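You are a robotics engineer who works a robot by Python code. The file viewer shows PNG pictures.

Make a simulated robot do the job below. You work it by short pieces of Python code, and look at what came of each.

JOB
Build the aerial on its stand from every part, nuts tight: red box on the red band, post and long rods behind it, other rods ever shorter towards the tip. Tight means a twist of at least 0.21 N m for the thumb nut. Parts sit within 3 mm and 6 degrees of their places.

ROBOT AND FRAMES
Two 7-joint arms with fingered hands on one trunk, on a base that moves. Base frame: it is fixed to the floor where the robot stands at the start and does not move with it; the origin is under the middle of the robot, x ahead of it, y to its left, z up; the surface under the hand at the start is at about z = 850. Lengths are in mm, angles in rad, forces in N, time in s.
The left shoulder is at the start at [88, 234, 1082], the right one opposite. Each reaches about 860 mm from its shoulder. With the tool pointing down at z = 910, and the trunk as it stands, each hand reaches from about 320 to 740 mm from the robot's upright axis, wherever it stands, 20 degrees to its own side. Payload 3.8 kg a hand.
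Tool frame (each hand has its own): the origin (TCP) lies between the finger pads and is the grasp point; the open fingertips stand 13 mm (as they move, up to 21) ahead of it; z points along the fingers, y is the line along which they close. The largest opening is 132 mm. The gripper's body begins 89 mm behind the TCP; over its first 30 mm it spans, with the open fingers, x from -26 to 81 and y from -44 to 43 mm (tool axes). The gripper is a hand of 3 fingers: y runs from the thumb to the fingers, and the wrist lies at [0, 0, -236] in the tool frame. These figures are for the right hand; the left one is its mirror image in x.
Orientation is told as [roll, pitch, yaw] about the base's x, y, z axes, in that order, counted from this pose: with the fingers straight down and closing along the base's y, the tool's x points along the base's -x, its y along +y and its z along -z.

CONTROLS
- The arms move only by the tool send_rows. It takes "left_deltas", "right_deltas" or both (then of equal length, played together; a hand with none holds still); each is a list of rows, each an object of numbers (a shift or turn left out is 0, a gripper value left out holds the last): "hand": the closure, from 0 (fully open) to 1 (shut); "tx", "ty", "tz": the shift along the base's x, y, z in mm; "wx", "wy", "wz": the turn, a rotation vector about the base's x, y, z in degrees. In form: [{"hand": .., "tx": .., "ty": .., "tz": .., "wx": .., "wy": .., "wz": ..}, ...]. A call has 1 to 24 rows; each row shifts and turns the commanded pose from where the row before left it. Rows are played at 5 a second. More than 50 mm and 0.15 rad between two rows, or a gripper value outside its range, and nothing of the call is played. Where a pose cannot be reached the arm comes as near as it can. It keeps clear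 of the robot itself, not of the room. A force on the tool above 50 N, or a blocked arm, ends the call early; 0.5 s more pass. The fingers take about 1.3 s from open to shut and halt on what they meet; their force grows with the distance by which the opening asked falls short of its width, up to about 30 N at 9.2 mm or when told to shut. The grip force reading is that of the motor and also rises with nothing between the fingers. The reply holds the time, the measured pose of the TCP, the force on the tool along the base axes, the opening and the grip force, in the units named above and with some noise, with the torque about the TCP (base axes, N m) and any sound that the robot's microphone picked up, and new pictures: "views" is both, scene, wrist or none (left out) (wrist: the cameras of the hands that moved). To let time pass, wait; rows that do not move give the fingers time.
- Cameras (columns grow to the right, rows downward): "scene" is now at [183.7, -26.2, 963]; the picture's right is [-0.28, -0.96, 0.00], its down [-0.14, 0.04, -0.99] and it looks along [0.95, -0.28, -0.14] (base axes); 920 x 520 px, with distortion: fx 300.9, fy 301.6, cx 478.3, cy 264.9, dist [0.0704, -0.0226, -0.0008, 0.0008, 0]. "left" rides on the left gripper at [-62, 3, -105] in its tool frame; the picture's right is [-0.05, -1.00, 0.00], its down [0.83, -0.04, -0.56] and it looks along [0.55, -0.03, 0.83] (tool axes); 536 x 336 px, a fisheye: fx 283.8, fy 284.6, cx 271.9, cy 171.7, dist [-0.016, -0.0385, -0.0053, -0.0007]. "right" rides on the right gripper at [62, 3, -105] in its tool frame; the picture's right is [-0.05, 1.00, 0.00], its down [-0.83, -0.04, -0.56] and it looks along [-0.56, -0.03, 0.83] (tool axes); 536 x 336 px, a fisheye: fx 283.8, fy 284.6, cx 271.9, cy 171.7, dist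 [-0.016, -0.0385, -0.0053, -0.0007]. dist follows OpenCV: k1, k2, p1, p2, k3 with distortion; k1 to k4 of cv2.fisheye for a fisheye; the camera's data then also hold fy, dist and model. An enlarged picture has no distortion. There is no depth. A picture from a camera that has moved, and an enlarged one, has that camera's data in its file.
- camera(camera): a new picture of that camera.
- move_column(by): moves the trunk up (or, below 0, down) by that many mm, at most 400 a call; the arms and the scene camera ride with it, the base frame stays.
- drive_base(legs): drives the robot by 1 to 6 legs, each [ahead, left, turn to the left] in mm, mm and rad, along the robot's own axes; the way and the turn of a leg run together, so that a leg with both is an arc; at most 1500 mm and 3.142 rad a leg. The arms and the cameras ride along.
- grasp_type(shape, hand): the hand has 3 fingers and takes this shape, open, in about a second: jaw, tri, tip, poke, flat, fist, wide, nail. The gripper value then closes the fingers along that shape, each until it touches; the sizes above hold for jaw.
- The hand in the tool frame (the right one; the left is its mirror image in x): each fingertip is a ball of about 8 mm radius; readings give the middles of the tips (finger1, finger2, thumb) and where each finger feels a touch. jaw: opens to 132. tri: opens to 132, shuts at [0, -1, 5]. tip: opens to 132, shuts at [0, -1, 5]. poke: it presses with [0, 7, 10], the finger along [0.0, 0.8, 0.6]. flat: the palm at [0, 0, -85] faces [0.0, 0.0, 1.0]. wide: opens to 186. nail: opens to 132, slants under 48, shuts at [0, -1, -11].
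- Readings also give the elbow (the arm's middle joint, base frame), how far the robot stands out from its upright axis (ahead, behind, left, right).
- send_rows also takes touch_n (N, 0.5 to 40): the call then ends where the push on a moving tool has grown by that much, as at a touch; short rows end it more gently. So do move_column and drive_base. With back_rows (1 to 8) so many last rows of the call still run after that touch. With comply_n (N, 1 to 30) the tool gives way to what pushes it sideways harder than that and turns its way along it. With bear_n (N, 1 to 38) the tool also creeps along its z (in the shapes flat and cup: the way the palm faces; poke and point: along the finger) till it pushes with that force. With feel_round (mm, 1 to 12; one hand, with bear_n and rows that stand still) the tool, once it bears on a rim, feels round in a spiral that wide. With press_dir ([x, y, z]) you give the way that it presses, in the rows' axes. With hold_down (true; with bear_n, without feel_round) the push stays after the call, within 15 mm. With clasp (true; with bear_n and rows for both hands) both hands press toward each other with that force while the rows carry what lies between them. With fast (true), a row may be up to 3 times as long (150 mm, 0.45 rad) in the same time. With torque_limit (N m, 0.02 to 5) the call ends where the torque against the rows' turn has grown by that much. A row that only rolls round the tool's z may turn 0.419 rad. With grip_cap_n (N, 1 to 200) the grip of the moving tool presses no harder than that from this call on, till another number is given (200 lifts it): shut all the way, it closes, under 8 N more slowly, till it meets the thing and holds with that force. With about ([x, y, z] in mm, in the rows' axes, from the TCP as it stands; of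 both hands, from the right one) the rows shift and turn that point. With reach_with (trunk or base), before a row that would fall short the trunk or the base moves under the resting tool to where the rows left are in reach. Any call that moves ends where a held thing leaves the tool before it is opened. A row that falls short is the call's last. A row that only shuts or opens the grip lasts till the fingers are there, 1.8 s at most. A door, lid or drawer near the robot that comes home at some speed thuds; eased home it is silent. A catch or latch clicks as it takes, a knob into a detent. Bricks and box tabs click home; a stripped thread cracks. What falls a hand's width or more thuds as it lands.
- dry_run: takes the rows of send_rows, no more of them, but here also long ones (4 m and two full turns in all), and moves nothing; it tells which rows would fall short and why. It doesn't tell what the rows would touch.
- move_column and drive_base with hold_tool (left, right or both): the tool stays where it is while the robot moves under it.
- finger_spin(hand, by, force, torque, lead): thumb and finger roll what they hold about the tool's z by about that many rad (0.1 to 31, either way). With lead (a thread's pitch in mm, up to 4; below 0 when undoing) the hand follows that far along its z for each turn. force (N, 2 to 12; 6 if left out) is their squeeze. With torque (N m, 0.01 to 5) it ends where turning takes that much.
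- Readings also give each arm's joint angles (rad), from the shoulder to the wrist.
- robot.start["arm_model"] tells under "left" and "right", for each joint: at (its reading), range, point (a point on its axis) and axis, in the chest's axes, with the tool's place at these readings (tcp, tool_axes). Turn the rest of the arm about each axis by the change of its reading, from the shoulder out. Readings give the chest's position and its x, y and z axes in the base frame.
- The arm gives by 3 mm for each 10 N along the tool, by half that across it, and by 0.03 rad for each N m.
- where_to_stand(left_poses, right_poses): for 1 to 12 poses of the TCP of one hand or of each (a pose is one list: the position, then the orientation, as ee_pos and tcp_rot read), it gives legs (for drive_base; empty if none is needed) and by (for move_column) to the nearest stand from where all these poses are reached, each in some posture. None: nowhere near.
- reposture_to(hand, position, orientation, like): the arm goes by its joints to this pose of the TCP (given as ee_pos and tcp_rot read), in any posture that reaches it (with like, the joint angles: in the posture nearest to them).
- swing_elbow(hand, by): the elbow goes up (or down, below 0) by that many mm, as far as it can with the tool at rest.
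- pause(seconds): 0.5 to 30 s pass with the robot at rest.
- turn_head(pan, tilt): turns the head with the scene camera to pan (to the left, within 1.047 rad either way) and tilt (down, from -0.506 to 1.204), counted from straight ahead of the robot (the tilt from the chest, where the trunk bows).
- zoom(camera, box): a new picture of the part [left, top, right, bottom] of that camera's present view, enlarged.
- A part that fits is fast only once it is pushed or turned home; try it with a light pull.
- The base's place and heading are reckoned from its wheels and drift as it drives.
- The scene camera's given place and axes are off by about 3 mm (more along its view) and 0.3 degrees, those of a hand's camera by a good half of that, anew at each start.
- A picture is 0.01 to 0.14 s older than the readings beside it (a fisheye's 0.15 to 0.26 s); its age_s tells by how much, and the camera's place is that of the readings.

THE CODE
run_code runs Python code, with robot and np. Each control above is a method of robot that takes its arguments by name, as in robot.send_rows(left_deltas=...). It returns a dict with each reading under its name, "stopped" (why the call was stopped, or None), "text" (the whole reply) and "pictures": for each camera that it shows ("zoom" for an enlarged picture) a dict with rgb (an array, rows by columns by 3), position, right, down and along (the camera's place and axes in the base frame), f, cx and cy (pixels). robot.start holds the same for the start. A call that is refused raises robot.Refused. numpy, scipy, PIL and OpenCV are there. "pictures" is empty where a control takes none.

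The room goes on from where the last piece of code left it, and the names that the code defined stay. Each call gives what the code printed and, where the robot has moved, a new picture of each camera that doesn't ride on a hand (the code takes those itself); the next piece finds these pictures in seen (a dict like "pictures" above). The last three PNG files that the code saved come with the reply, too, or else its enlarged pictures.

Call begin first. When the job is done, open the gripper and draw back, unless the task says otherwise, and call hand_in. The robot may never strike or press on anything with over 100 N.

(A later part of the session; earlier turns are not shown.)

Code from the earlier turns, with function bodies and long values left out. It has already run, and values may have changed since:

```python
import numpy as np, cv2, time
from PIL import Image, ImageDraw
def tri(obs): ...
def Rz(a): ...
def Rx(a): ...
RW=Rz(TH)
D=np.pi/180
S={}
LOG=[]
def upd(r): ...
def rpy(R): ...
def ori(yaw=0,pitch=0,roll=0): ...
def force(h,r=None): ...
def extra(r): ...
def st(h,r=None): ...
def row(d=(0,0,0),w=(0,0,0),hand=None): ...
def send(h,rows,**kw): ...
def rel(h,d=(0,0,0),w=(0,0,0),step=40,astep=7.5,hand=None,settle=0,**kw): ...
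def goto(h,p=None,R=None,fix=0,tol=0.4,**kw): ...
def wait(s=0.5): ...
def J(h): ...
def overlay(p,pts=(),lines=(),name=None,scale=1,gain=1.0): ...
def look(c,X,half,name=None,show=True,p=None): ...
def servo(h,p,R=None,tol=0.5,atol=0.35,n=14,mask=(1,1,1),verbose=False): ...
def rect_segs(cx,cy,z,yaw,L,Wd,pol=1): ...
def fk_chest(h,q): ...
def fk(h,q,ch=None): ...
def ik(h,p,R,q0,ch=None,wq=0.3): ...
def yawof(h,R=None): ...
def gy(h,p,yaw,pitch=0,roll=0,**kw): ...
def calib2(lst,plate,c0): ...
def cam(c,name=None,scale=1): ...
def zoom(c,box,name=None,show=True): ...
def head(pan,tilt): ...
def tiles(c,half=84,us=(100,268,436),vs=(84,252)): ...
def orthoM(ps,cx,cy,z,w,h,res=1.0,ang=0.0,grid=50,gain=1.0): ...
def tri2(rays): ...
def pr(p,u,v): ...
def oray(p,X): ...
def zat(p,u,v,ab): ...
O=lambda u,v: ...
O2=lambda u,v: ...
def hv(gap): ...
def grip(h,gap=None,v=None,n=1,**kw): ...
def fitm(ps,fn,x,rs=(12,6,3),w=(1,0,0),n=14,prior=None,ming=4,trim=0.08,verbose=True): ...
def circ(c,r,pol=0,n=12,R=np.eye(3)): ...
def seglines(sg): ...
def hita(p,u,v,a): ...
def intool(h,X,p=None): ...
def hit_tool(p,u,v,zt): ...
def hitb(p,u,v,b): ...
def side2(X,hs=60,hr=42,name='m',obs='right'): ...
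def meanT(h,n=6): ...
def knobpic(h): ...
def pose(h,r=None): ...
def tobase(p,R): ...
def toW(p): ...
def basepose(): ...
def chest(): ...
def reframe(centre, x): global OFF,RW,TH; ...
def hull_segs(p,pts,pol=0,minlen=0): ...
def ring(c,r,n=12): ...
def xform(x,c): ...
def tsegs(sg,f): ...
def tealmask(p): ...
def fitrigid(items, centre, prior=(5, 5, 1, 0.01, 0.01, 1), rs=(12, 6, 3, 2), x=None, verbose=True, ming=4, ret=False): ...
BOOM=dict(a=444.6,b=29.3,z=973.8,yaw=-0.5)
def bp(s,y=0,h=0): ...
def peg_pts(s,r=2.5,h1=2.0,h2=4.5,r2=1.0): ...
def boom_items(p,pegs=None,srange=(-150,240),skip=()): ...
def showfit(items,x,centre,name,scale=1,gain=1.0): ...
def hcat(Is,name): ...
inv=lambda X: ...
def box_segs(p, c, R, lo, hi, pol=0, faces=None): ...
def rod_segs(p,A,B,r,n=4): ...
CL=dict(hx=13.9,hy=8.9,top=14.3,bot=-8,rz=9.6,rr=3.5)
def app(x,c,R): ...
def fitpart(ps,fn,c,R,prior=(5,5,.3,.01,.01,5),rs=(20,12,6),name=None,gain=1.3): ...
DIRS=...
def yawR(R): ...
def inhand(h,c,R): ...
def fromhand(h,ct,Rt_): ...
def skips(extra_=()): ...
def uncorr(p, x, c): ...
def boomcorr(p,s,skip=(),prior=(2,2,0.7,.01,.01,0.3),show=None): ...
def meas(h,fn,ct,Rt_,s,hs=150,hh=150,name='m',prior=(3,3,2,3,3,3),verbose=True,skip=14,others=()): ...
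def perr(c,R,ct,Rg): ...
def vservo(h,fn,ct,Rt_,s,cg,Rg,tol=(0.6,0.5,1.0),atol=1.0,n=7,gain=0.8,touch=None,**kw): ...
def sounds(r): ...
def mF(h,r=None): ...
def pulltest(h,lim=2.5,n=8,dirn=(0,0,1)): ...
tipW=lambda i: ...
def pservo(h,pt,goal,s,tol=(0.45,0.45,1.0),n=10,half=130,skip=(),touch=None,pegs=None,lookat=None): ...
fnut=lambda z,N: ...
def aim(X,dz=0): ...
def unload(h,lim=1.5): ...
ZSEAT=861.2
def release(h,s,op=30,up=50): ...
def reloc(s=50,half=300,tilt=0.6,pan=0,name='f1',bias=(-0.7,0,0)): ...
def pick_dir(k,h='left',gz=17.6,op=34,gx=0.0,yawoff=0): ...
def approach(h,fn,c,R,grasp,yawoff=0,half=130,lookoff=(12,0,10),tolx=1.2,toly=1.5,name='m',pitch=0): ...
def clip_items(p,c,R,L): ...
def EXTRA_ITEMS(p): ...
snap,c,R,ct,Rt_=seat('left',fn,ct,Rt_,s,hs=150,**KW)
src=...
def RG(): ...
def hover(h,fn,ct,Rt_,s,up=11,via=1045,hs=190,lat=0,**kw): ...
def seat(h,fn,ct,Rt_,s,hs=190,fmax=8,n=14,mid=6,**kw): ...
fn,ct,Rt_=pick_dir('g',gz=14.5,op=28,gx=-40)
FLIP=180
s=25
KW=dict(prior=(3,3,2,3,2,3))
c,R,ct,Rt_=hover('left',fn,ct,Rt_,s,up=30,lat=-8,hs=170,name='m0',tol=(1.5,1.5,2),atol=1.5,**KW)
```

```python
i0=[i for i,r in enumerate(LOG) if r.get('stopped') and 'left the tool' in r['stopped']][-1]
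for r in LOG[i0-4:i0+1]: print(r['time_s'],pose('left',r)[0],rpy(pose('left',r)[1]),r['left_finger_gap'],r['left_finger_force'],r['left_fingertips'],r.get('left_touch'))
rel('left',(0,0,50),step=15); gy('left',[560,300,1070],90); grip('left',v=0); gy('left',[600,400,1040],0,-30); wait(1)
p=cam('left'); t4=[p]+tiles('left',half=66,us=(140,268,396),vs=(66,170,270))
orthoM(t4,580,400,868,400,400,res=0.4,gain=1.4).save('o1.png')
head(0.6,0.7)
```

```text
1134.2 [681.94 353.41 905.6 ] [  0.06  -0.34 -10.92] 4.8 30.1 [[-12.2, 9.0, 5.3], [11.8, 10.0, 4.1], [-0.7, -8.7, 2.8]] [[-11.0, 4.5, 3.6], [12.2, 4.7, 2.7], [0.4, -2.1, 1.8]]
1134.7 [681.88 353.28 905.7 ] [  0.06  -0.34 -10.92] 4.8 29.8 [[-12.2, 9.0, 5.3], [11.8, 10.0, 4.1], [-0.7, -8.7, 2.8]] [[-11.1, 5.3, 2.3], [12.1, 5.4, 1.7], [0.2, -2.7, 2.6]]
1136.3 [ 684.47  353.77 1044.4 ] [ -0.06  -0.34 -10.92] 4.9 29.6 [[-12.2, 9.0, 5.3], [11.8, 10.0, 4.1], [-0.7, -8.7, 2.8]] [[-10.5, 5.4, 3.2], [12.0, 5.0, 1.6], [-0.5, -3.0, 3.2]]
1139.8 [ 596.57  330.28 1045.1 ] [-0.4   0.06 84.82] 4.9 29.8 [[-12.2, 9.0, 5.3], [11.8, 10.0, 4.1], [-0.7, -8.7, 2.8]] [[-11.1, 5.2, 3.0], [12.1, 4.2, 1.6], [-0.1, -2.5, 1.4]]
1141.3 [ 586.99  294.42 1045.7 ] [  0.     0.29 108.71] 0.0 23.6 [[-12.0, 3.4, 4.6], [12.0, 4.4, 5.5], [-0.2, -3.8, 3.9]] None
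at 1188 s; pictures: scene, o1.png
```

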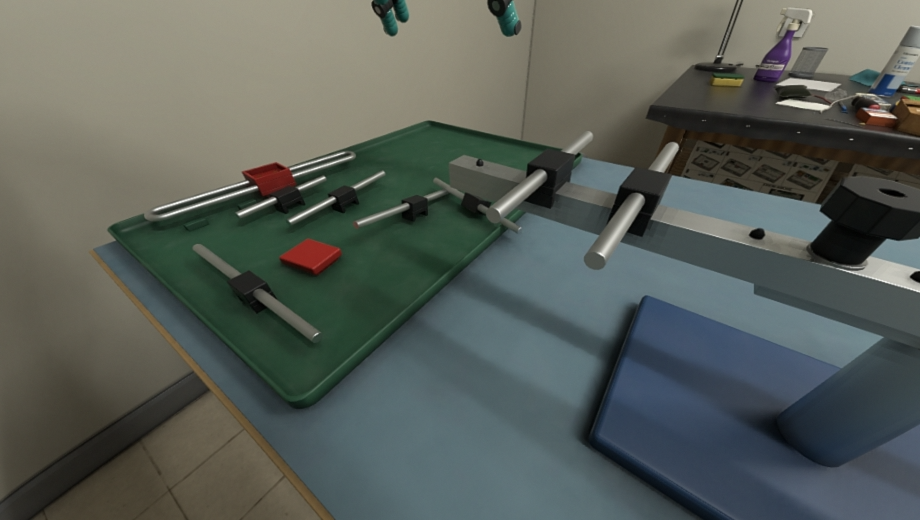

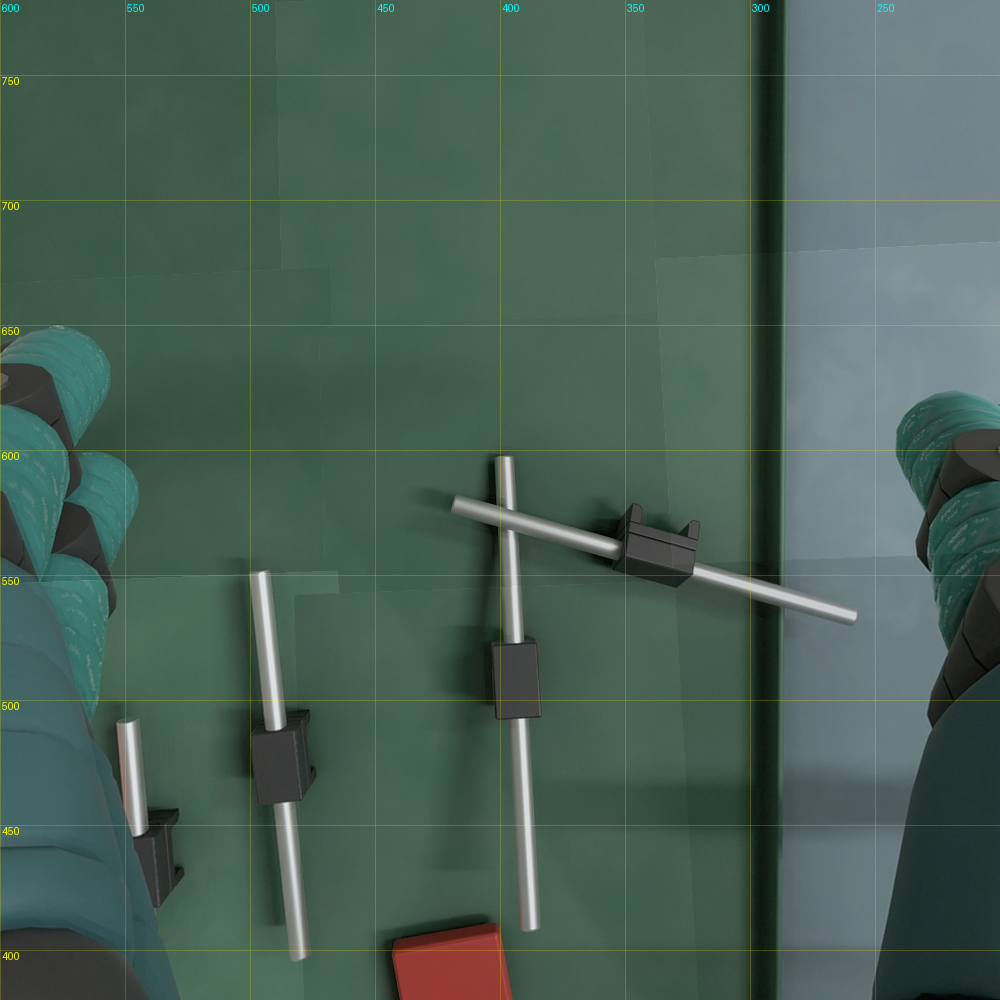

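```python
src=r'''
class Halt(Exception): pass
def send(h,rows,**kw):
    for k in('press_dir','about'):
        if k in kw: kw[k]=[float(x) for x in RW@np.array(kw[k],float)]
    r=upd(robot.send_rows(**{h+'_deltas':rows},**kw)); s_=r.get('stopped')
    if s_ and not('as much as was asked' in s_ or 'amount asked' in s_): raise Halt(s_+' | '+extra(r))
    if any('thud' in l or 'crack' in l for l in sounds(r)): raise Halt(extra(r))
    return r
'''
open('/workdir/lib29.py','w').write(src); exec(src)
G=np.array([560,338,866.]); vs=[]
for pos,yaw,pitch in [((560,338,940),0,-30),((560,330,930),100,0),((560,345,930),-75,0)]:
    gy('left',np.array(pos)+[0,0,30],yaw,pitch); gy('left',pos,yaw,pitch); wait(1); vs.append(look('left',G,110))
hcat([overlay(p,gain=1.5) for p in vs],'m')
```

```text
at 1202 s; pictures: scene, m.png
```

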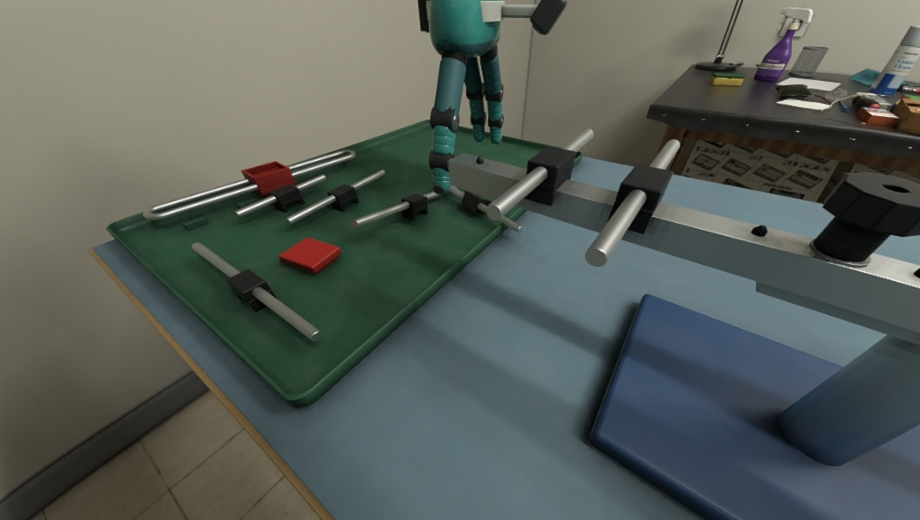

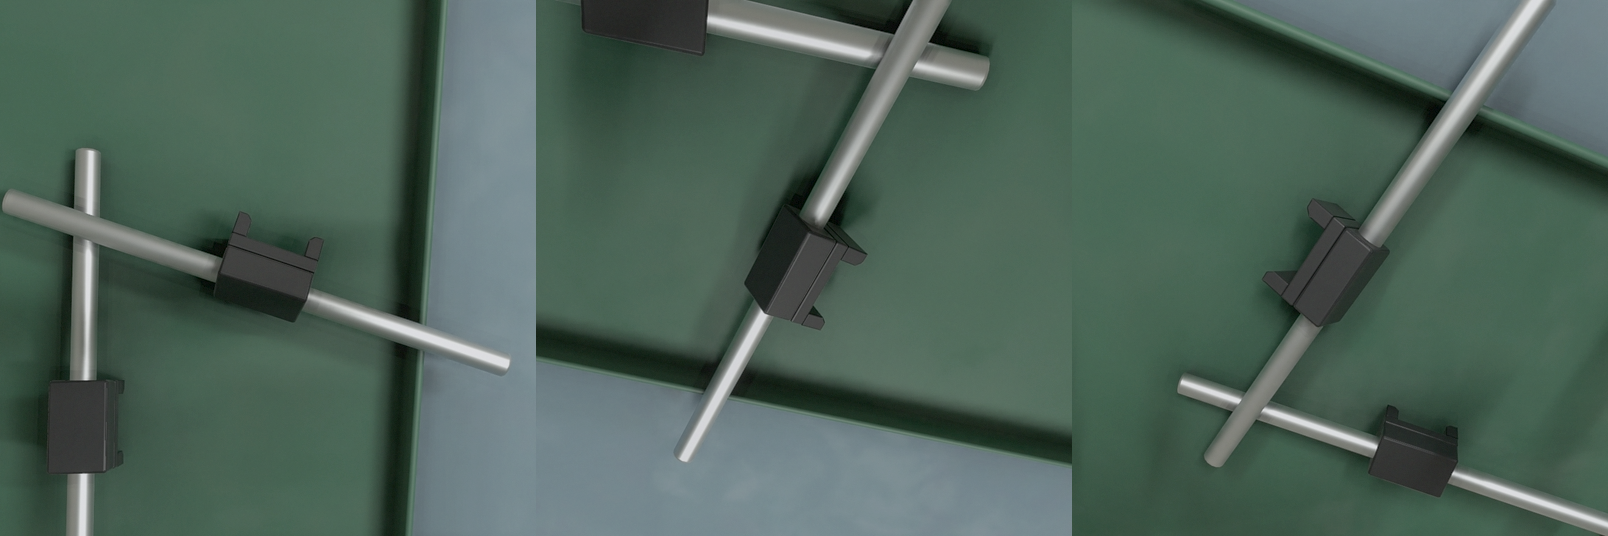

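```python
A,e1=tri([(vs[0],6,200),(vs[2],141,461)]); B,e2=tri([(vs[0],507,365),(vs[1],147,458)]); K,e3=tri([(vs[0],240,212),(vs[1],331,256),(vs[2],191,277)])
print(A,B,np.linalg.norm(A-B),K,e1,e2,e3)
ex=(A-B)/np.linalg.norm(A-B); M=(A+B)/2; ey0=np.cross([0,0,1],ex); ey0/=np.linalg.norm(ey0); ez0=np.cross(ex,ey0)
k=K-M; print(k@ex,k@ey0,k@ez0)
# that corner is (14,-9,-18.25) from the rod's axis
roll=np.arctan2(k@ez0,k@ey0)-np.arctan2(-18.25,-9); print(np.degrees(roll))
R=np.array([ex,ey0,ez0]).T@Rx(roll); c=M-R@[0,0,CL['rz']]
fn=lambda p,c,R:clip_items(p,c,R,164)
c,R=fitpart(vs,fn,c,R,prior=(3,3,3,5,5,5),rs=(10,6),name='m',gain=1.5); print(R)
```

```text
[580.79 421.97 866.71] [534.71 261.49 873.48] 167.09792310176888 [579.9  347.03 868.72] [0.15 0.15] [1. 1.] [1.33 1.39 0.69]
11.260011209317991 -19.831543404569874 -0.9167685457019463
-61.10298433482069
part [565.84 337.95 861.61] [-60.79  -0.04  73.8 ] sd [0.05 0.07 0.19 0.3  0.39 0.06] 115/147
[[ 0.28 -0.47 -0.84]
 [ 0.96  0.14  0.24]
 [ 0.   -0.87  0.49]]
at 1202 s; pictures: m.png
```

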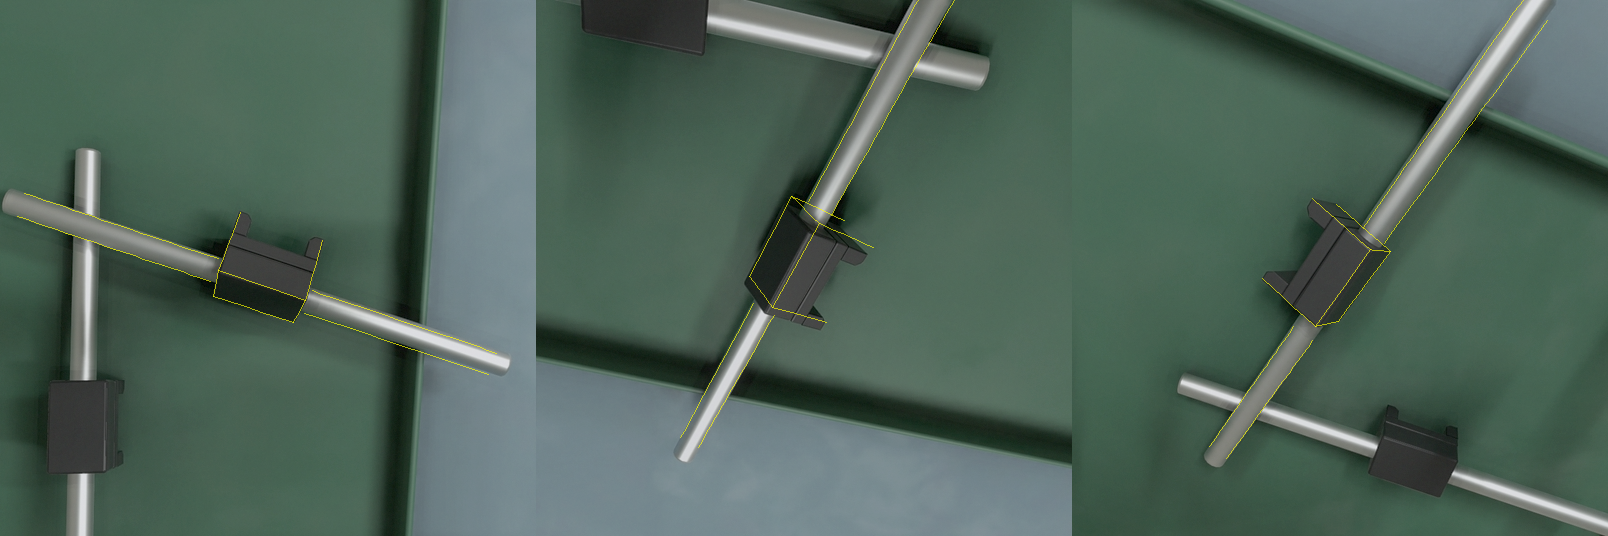

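```python
Rf=R@Rz(np.pi); cf=c.copy()     # x towards the clip from the grip
yaw=yawR(Rf); Rt=ori(yaw,0,10); print(yaw,Rt,Rf)
def Tgrip(c,R,Rt,gx=-37.5,zt=4.3): return c+R@[gx,0,CL['rz']]-Rt@[0,0.3,zt]
grip('left',18,grip_cap_n=9)
T=Tgrip(cf,Rf,Rt)
goto('left',T+[0,0,70],Rt); goto('left',T+[0,0,25],Rt,step=10); wait(0.7)
z=look('left',cf+Rf@[-15,0,10],130); cf,Rf=fitpart([z],fn,cf,Rf,prior=(4,4,.1,.3,.3,2),rs=(14,8,6),name='m'); print(Tgrip(cf,Rf,Rt)-pose('left')[0]); st('left')
```

```text
-106.19916636264506 [[ 0.28  0.95  0.17]
 [ 0.96 -0.27 -0.05]
 [ 0.    0.17 -0.98]] [[-0.28  0.47 -0.84]
 [-0.96 -0.14  0.24]
 [-0.    0.87  0.49]]
part [566.37 337.64 861.63] [  60.82    0.25 -106.51] sd [0.09 0.09 0.1  0.28 0.27 0.13] 25/28
[  0.33   1.3  -21.33]
left p [567.11 375.11 892.3 ] rpy [  10.08    0.17 -105.63] F [0.53 0.29 0.1 ] T [-0.03  0.01  0.02] gap 18.6 gf 0.1 | None left_mean force: [0.13, 0.17, -0.16] | right_mean force: [0.06, -0.14, -0.03]
at 1208 s; pictures: scene, m.png
```

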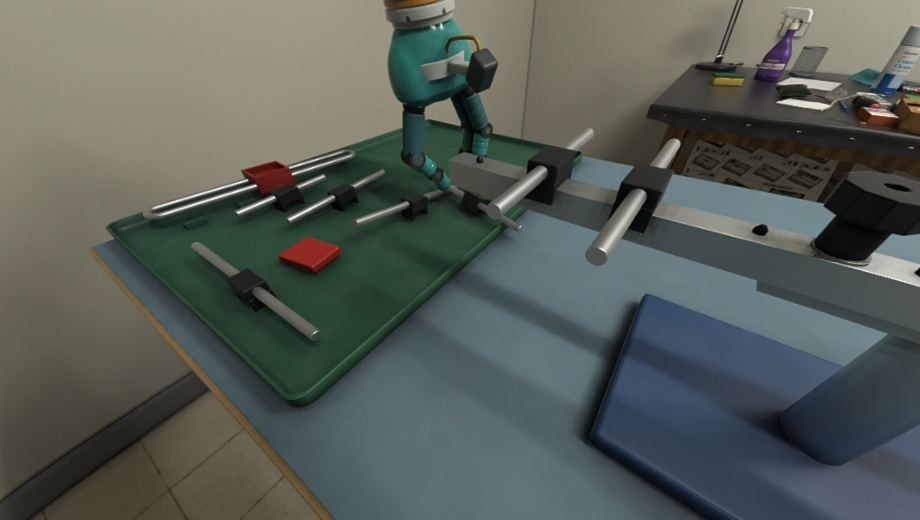

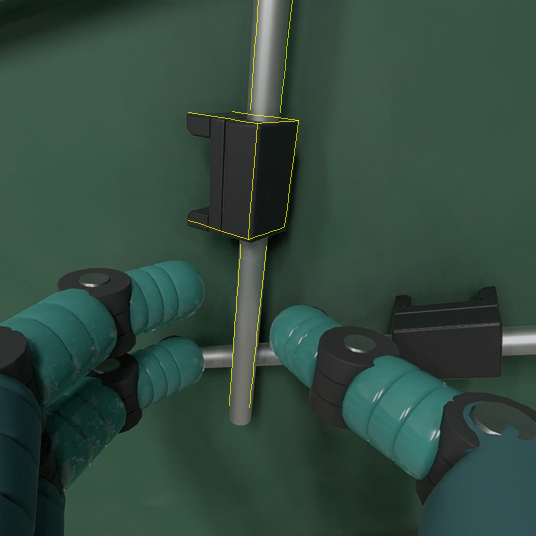

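```python
T=Tgrip(cf,Rf,Rt)
servo('left',T+[0,0,16],Rt,tol=0.8,n=5)
r=goto('left',T,Rt,step=3,touch_n=2)
for i in range(6):
    wait(0.5); z=look('left',cf+Rf@[-15,0,10],130); cf,Rf=fitpart([z],fn,cf,Rf,prior=(4,4,.03,.3,.1,2),rs=(10,6),name='m'); e=Tgrip(cf,Rf,Rt)-pose('left')[0]; print(e,force('left'),S.get('left_touch'))
    if np.linalg.norm(e[:2])<1.3 and abs(e[2])<0.6 or i==5: break
    rel('left',0.7*e,settle=1,touch_n=2)
st('left')
```

```text
part [565.97 339.77 861.63] [  60.78    0.35 -105.07] sd [0.06 0.06 0.03 0.25 0.1  0.2 ] 33/40
[-1.3   0.6  -0.35] [ 0.76 -0.05 -0.6 ] [[-11.1, 5.2, 3.0], [12.1, 4.2, 1.6], [-0.1, -2.5, 1.4]]
part [566.1  339.62 861.64] [  60.74    0.4  -105.04] sd [0.06 0.06 0.03 0.24 0.1  0.19] 34/42
[ 0.35 -0.61 -0.41] [0.75 0.27 0.4 ] [[-11.1, 5.2, 3.0], [12.1, 4.2, 1.6], [-0.1, -2.5, 1.4]]
left p [565.83 379.01 871.5 ] rpy [   9.85   -0.4  -105.98] F [0.75 0.27 0.4 ] T [-0.    0.04  0.02] gap 18.6 gf 0.1 | None left_mean force: [0.28, -0.16, 0.5] | right_mean force: [0.22, -0.24, -0.25]
at 1215 s; pictures: scene, m.png
```

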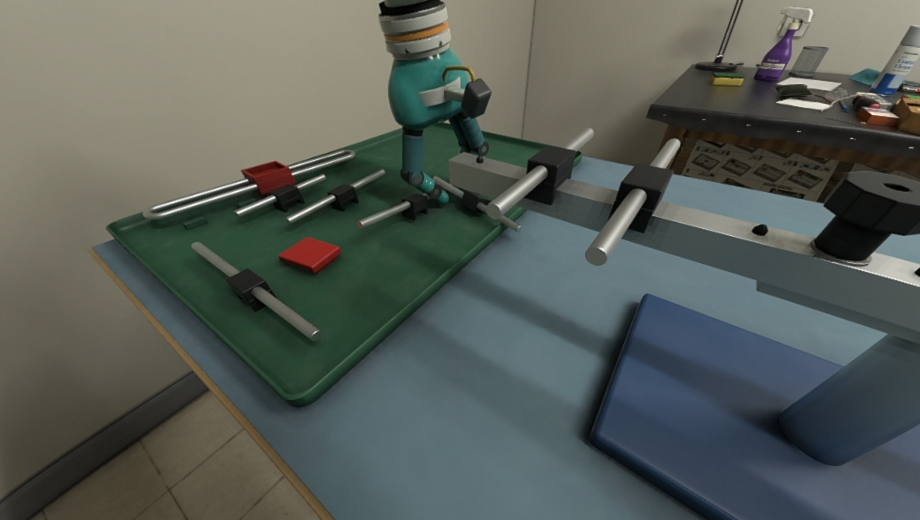

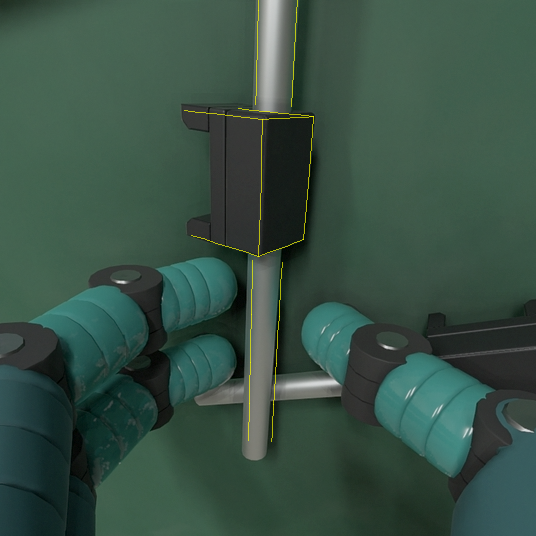

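```python
src=r'''
def upd(r):
    for h in('left','right'):
        if h+'_ee_pos' in r: S.pop(h+'_touch',None)
    for k,v in r.items():
        if k not in('pictures',): S[k]=v
    S['stopped']=r.get('stopped')
    LOG.append({k:v for k,v in r.items() if k!='pictures'})
    return r
'''
open('/workdir/lib30.py','w').write(src); exec(src)
ct,Rt_=inhand('left',cf,Rf)
grip('left',v=1,n=4,grip_cap_n=9); st('left'); print(S['left_fingertips'])
rel('left',(0,0,16),step=3); wait(1); st('left'); print(S['left_fingertips'])
c,R=fromhand('left',ct,Rt_); z=look('left',c+R@[-15,0,10],130); c,R=fitpart([z],fn,c,R,prior=(2,2,1,10,2,3),rs=(14,8,6),name='m'); ct,Rt_=inhand('left',c,R); print(ct+Rt_@[-37.5,0,10.25])
look('scene',c,60,'s1')
```

```text
left p [565.8  379.11 871.4 ] rpy [   9.85   -0.4  -105.98] F [-0.58  0.43 -0.1 ] T [ 0.02  0.02 -0.02] gap 0.6 gf 8.9 | None left_mean force: [-0.17, 0.09, 0.35] | right_mean force: [0.11, 0.17, 0.07] | left joints allow a turn about the tool's z of: [0.524, -5.585]
[[-11.9, 5.5, 3.7], [11.8, 5.1, 3.9], [-0.5, -3.3, 1.9]]
left p [566.71 378.05 888.6 ] rpy [   9.85   -0.4  -105.98] F [-0.55  0.65 -0.6 ] T [-0.03 -0.01  0.01] gap 0.0 gf 9.0 | None left_mean force: [-0.11, -0.51, -0.05] | right_mean force: [-0.38, 0.1, 0.27]
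[[-11.9, 3.5, 4.4], [11.8, 3.3, 4.0], [-0.9, -3.8, 1.2]]
part [564.8  338.78 878.87] [  57.77   18.19 -104.95] sd [0.19 0.33 0.96 0.66 0.82 0.34] 15/18
[-4.56  0.92 -7.08]
at 1219 s; pictures: scene, m.png, s1.png
```

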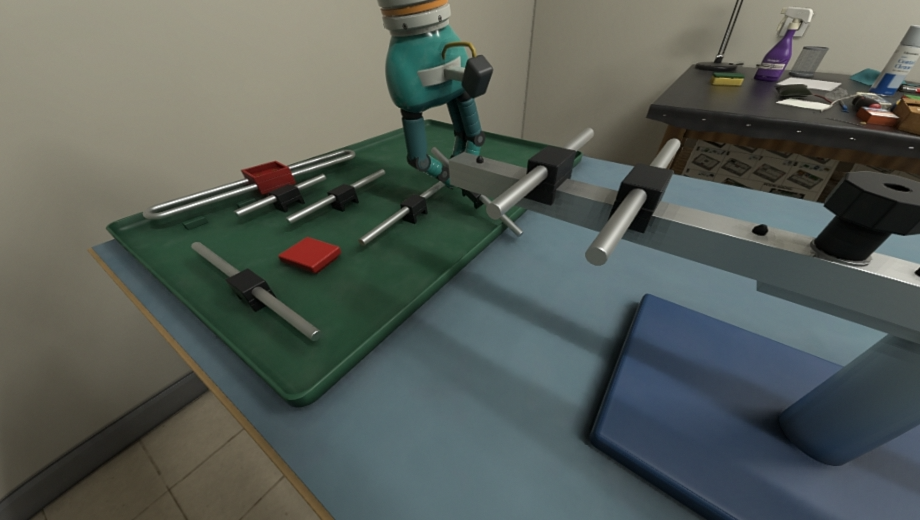

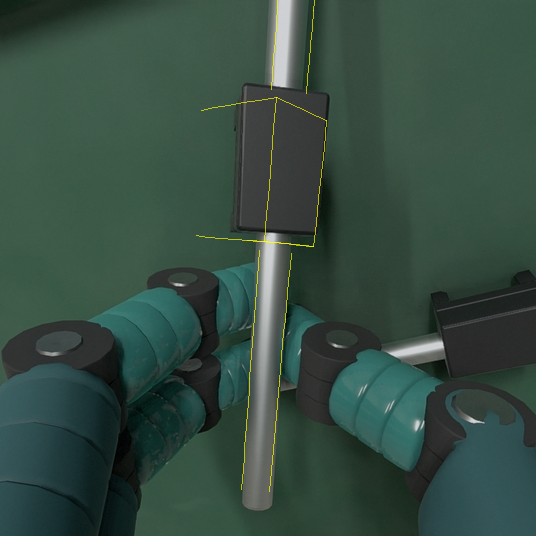

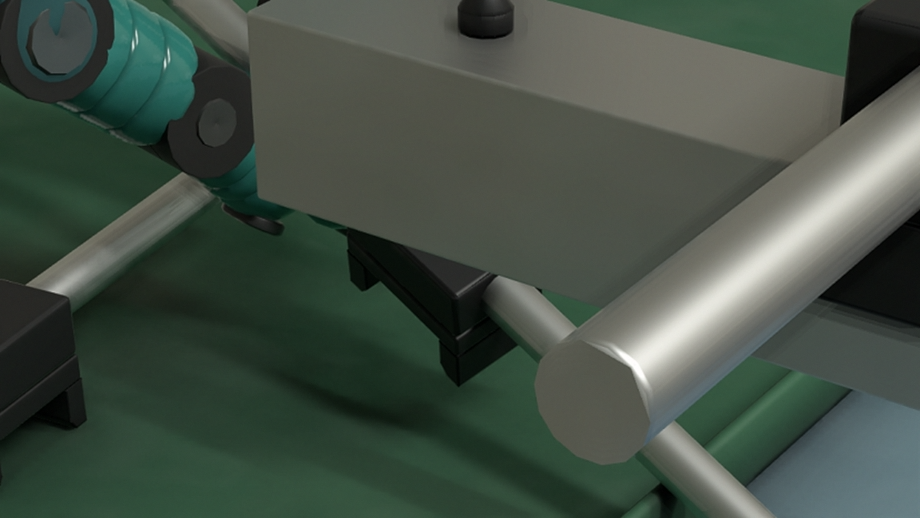

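```python
rel('left',(0,0,3),step=1.5)
P,Rt=pose('left'); piv=np.array([542,290,P[2]])
for i in range(3):
    P,Rt=pose('left'); r=send('left',[row(w=(0,0,-1.5)) for i in range(6)],about=piv-P); st('left')
goto('left',None,ori(yawof('left'),0,0),astep=2)
wait(0.5); z=look('left',pose('left')[0]+Rz(yawof('left')*D)@[20,0,-5],160,'l1')
```

```text
left p [576.78 372.07 890.3 ] rpy [   9.68   -0.34 -115.32] F [-0.37 -0.45  0.  ] T [-0.01  0.01 -0.03] gap 0.0 gf 8.9 | None left joints allow a turn about the tool's z of: [0.175, -5.76]
left p [590.89 365.18 891.7 ] rpy [   9.8    -0.29 -124.2 ] F [-0.54  0.34 -0.5 ] T [0.01 0.01 0.02] gap 0.0 gf 9.0 | None left joints allow a turn about the tool's z of: [0.0, -5.934]
left p [597.51 359.36 890.1 ] rpy [  10.37    0.23 -130.33] F [ 0.94  0.33 -0.3 ] T [0.02 0.03 0.03] gap 0.0 gf 8.9 | None left joints allow a turn about the tool's z of: [0.0, -5.934]
at 1227 s; pictures: scene, l1.png
```

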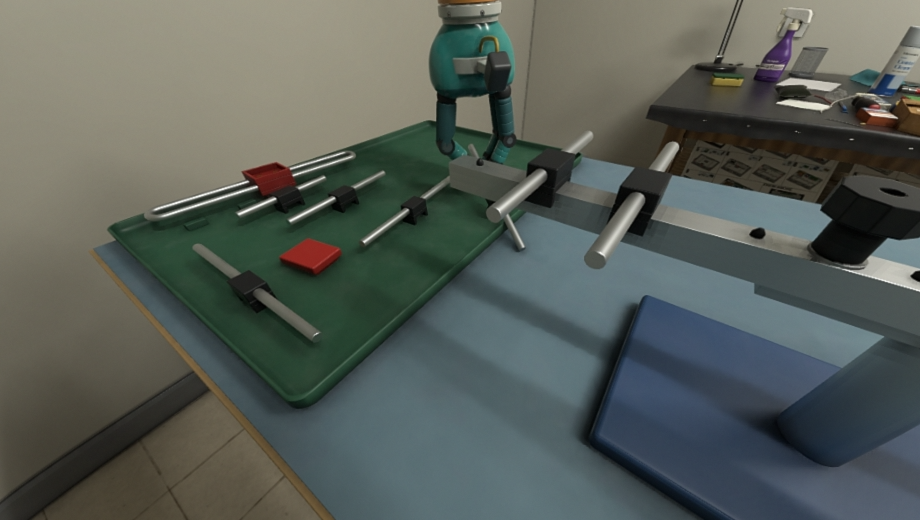

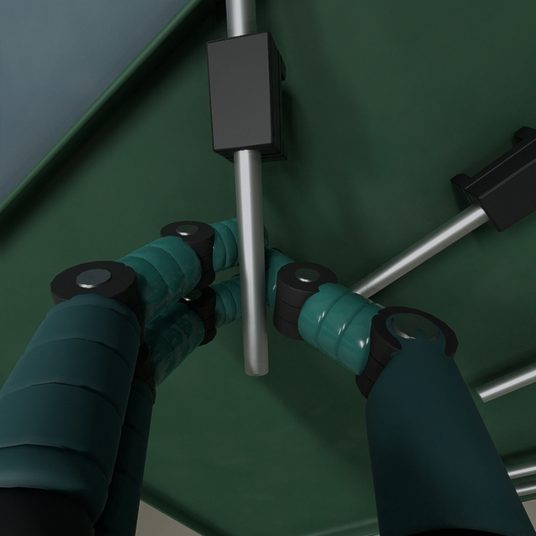

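```python
rel('left',(8,-9,0),step=2); P=pose('left')[0]
r=rel('left',(0,0,868.5-P[2]),step=2,touch_n=2); st('left')
z0=look('left',pose('left')[0]+Rz(yawof('left')*D)@[25,0,-5],160)
for g in(4,8,12,16,20): grip('left',g,n=2)
st('left'); z1=look('left',pose('left')[0]+Rz(yawof('left')*D)@[25,0,-5],160)
hcat([overlay(z0,gain=1.4),overlay(z1,gain=1.4)],'m')
```

```text
left p [604.47 354.08 869.7 ] rpy [   2.98    0.63 -129.87] F [-0.86 -1.15  1.4 ] T [0.01 0.   0.02] gap 0.0 gf 8.7 | None left joints allow a turn about the tool's z of: [0.0, -5.934]
left p [604.51 353.99 869.9 ] rpy [   3.04    0.63 -129.75] F [0.61 0.96 0.2 ] T [-0.01  0.02 -0.01] gap 20.6 gf 0.1 | None left_mean force: [0.01, -0.09, 0.3] | right_mean force: [-0.11, -0.08, 0.27] | left joints allow a turn about the tool's z of: [0.0, -5.934]
at 1235 s; pictures: scene, m.png
```

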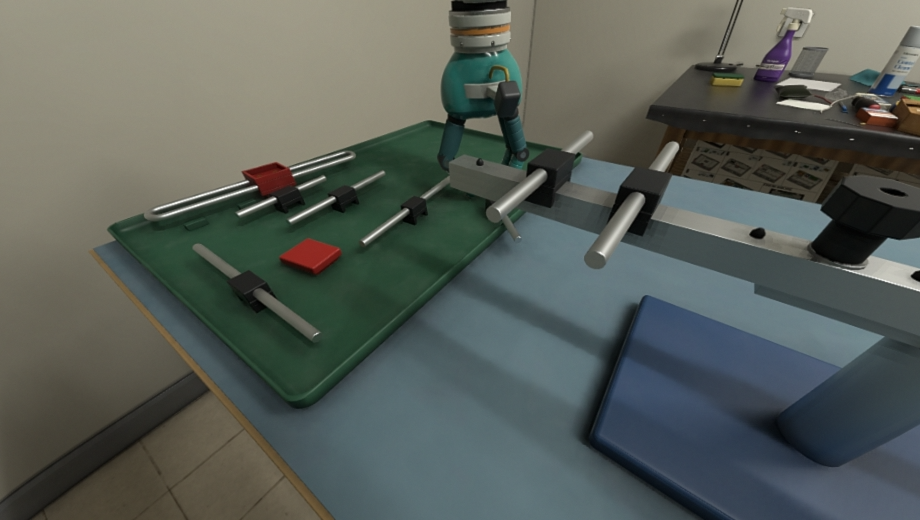

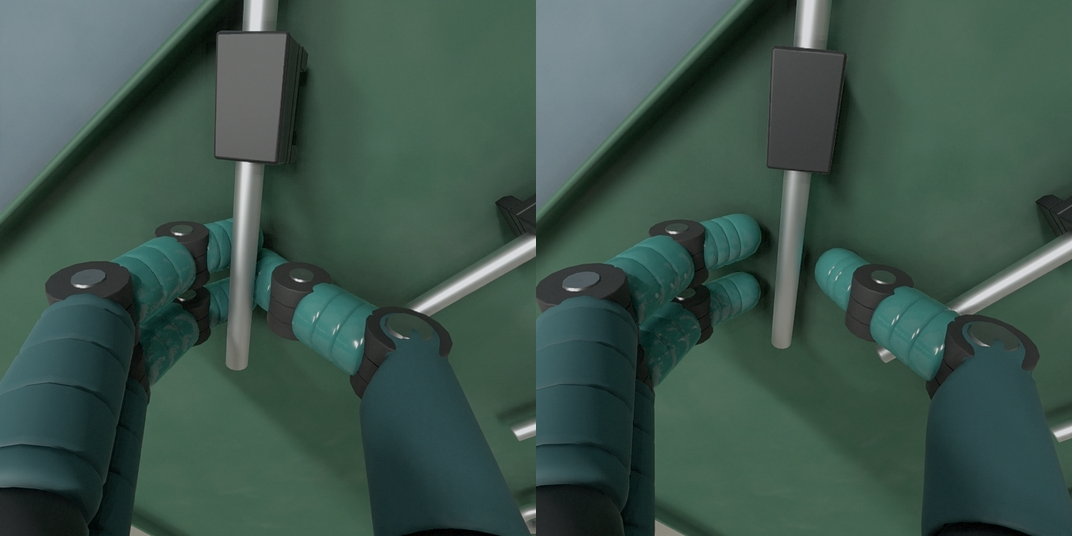

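```python
rel('left',(0,0,60),step=8); gy('left',[600,380,1000],-60); gy('left',[560,400,1000],0,-30); grip('left',v=0); wait(1)
p=cam('left'); t4=[p]+tiles('left',half=66,us=(140,268,396),vs=(66,170,270))
orthoM(t4,530,400,875.7,330,280,res=0.4,gain=1.4).save('o1.png')
d=DIRS['b']; c=np.array([*d['c'],ZSEAT]); R=Rz(d['yaw']*D); fn=lambda p,c,R:clip_items(p,c,R,d['L']); gx=-37
grip('left',20,grip_cap_n=200); G=c+R@[gx,0,0]
gy('left',G+[0,0,90],d['yaw']); gy('left',G+[0,0,44],d['yaw'],step=20); wait(0.7)
z=look('left',G+R@[12,0,10],130); c,R=fitpart([z],fn,c,R,prior=(5,5,.05,.01,.01,5),rs=(24,16,10,6))
c,R=approach('left',fn,c,R,(gx,0,15.5),name='a1',lookoff=(-14,0,10),toly=1.0)
head(0.85,0.6); s0=look('scene',pose('left')[0],40,'s1')
```

```text
part [478.49 487.02 861.19] [-0.    0.    6.04] sd [0.06 0.06 0.05 0.01 0.01 0.09] 56/59
part [477.12 485.71 861.19] [-0.    0.    6.12] sd [0.06 0.05 0.03 0.01 0.01 0.1 ] 38/49
 err [-0.58 -0.6  -1.41] 0.26
part [477.98 485.17 861.19] [-0.    0.    6.05] sd [0.06 0.06 0.03 0.01 0.01 0.1 ] 36/45
 err [-1.49 -0.04  1.19] 0.18
part [478.84 484.67 861.19] [-0.    0.    6.12] sd [0.05 0.07 0.03 0.01 0.01 0.1 ] 35/46
 err [ 2.8  -0.66  0.19] -0.32
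part [477.65 485.93 861.19] [-0.    0.    6.31] sd [0.05 0.06 0.03 0.01 0.01 0.09] 38/50
 err [-1.07 -0.5  -0.81] 0.28
part [477.81 485.99 861.19] [-0.    0.    6.23] sd [0.06 0.06 0.03 0.01 0.01 0.1 ] 32/45
 err [ 0.65  1.3  -1.31] -0.03
part [477.87 484.6  861.19] [-0.    0.    6.25] sd [0.06 0.06 0.03 0.01 0.01 0.09] 38/53
 err [-0.28 -1.33 -0.01] -0.02
at 1261 s; pictures: scene, o1.png, a1.png, s1.png
```

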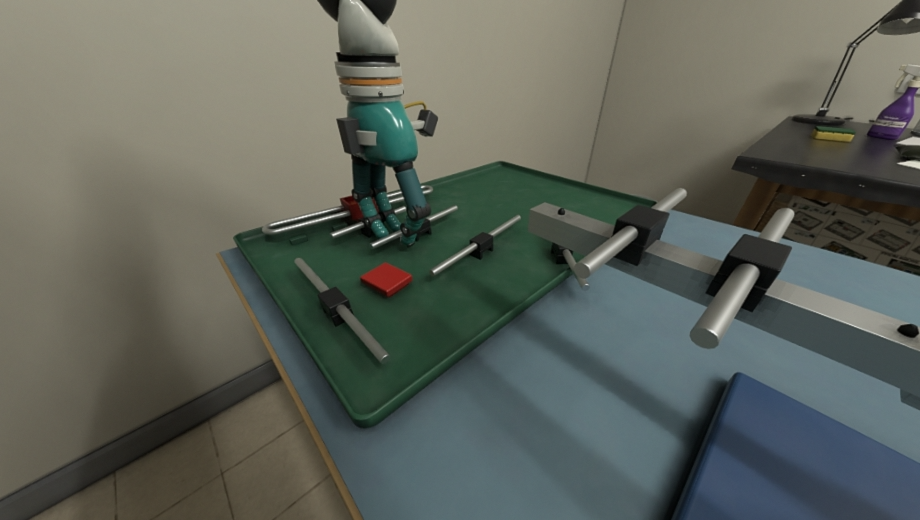

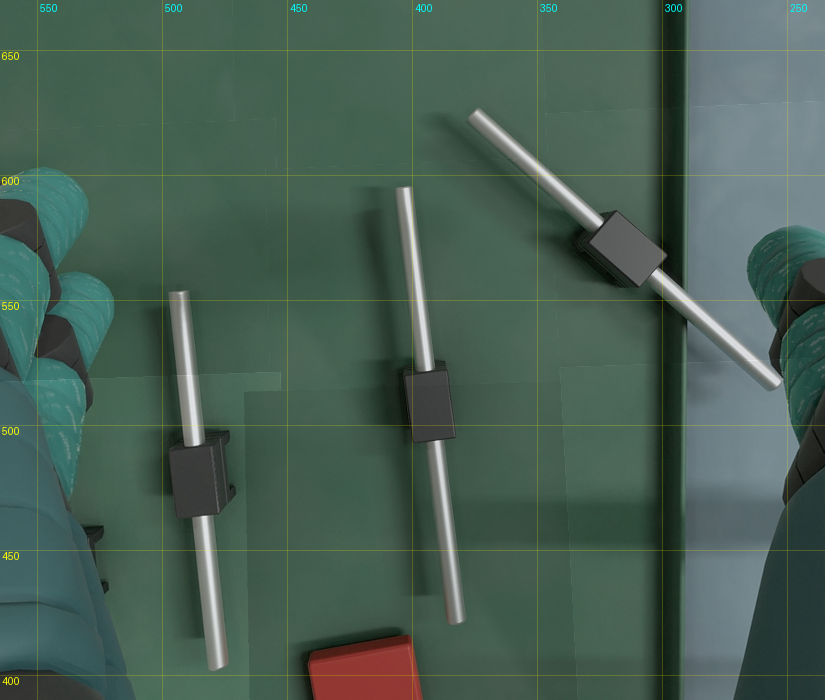

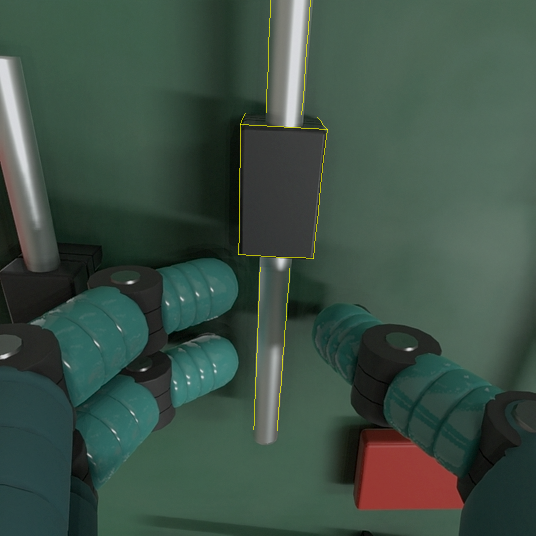

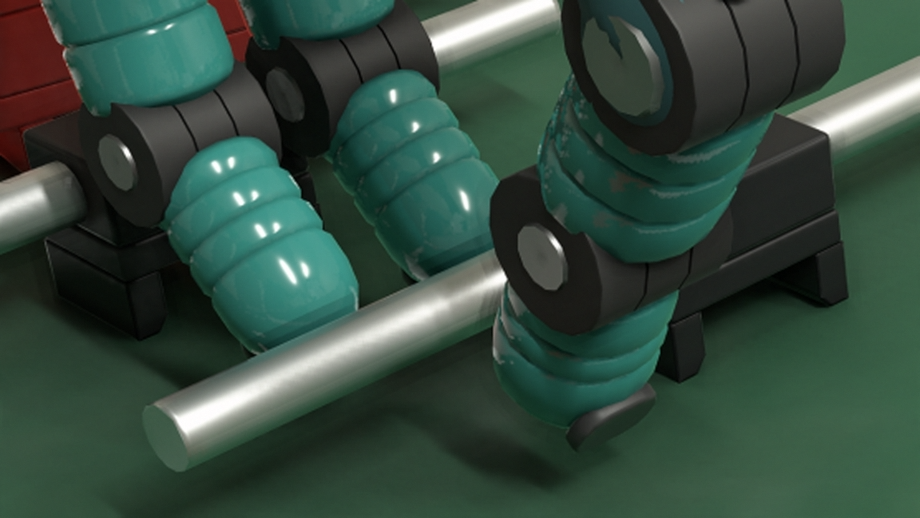

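```python
DIRS['g'].update(c=(570.5,314),yaw=48); DIRS['c'].update(c=(508,393),yaw=7); DIRS['b'].update(c=(478,485.5),yaw=6.2)
ct,Rt_=inhand('left',c,R); Is=[]
for g in(16.6,13.2,9.8,6.4,3.0):
    grip('left',g,n=2); print(g,S['left_finger_gap'],S['left_finger_force'],S['left_fingertips'],S.get('left_touch'),mF('left'))
    if g<10: Is.append(Image.fromarray(look('scene',pose('left')[0],40)['rgb']).crop((100,100,900,518)).resize((560,293)))
hcat(Is,'m')
```

```text
16.6 17.4 0.1 [[-10.8, 15.7, 5.2], [11.8, 14.8, 5.1], [0.1, -17.6, 3.7]] None [-0.06  0.05 -0.09]
13.2 12.8 0.0 [[-12.3, 14.4, 5.1], [11.6, 13.6, 5.0], [0.7, -15.3, 4.1]] None [-0.18 -0.25  0.04]
9.8 9.8 0.1 [[-11.4, 13.6, 4.5], [12.7, 13.5, 4.4], [0.4, -15.2, 4.1]] None [-0.15  0.05  0.16]
6.4 7.1 3.9 [[-11.9, 10.4, 5.4], [12.3, 10.2, 5.3], [-0.1, -11.5, 3.4]] [[-11.3, 3.9, 4.4], [11.0, 3.7, 5.0], [-0.9, -3.4, 3.5]] [-0.15  0.13 -0.02]
3.0 5.7 10.1 [[-11.9, 10.4, 5.4], [12.3, 10.2, 5.3], [-0.1, -11.5, 3.4]] [[-12.0, 4.4, 4.8], [12.1, 3.5, 5.2], [-0.1, -3.2, 4.4]] [ 0.07 -0.31 -0.1 ]
at 1267 s; pictures: scene, m.png
```

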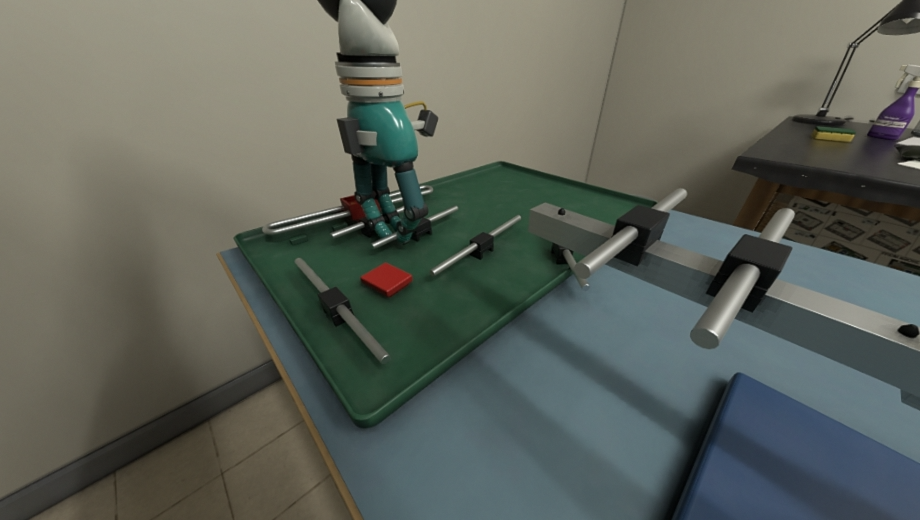

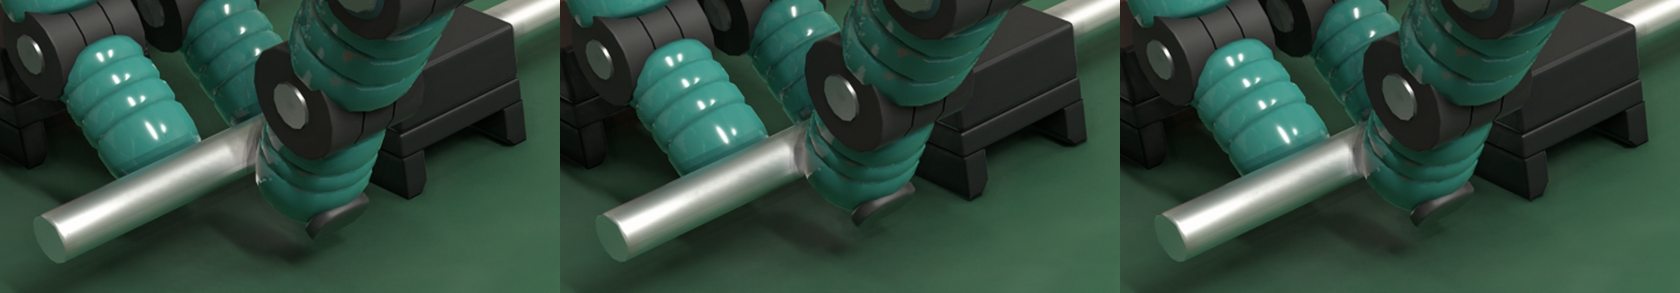

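```python
def tstat(h): print('%.1f'%S['time_s'],S[h+'_finger_gap'],S[h+'_finger_force'],S.get(h+'_touch'))
rel('left',(0,0,8),step=2); wait(0.5); tstat('left')
box=[272-110,20,272+110,240]
z0=zoom('left',box)
for i in range(3):
    send('left',[row((0,6,0)),row((0,-6,0)),row((6,0,0)),row((-6,0,0)),row((0,0,8)),row((0,0,-8)),row(w=(0,0,4)),row(w=(0,0,-4)),row()]); tstat('left')
wait(20); tstat('left')
z1=zoom('left',box); s_=look('scene',pose('left')[0]+[30,0,0],60)
hcat([Image.fromarray(z0['rgb']),Image.fromarray(z1['rgb']),Image.fromarray(s_['rgb'])],'m')
```

```text
1268.9 5.2 7.4 [[-12.1, 4.1, 4.6], [11.0, 2.5, 4.1], [0.7, -3.3, 3.5]]
1271.2 6.0 9.6 [[-12.2, 4.3, 5.1], [10.6, 3.8, 4.3], [-0.2, -4.1, 3.7]]
1273.3 5.3 7.6 [[-11.5, 4.0, 5.2], [11.2, 2.1, 5.1], [-0.1, -4.9, 4.1]]
1275.3 5.4 7.7 [[-11.9, 3.4, 4.6], [11.5, 3.2, 4.8], [-0.3, -4.1, 4.6]]
1295.3 5.8 8.5 [[-11.3, 4.6, 5.0], [12.0, 3.9, 4.8], [-0.2, -3.8, 4.3]]
at 1295 s; pictures: scene, m.png
```

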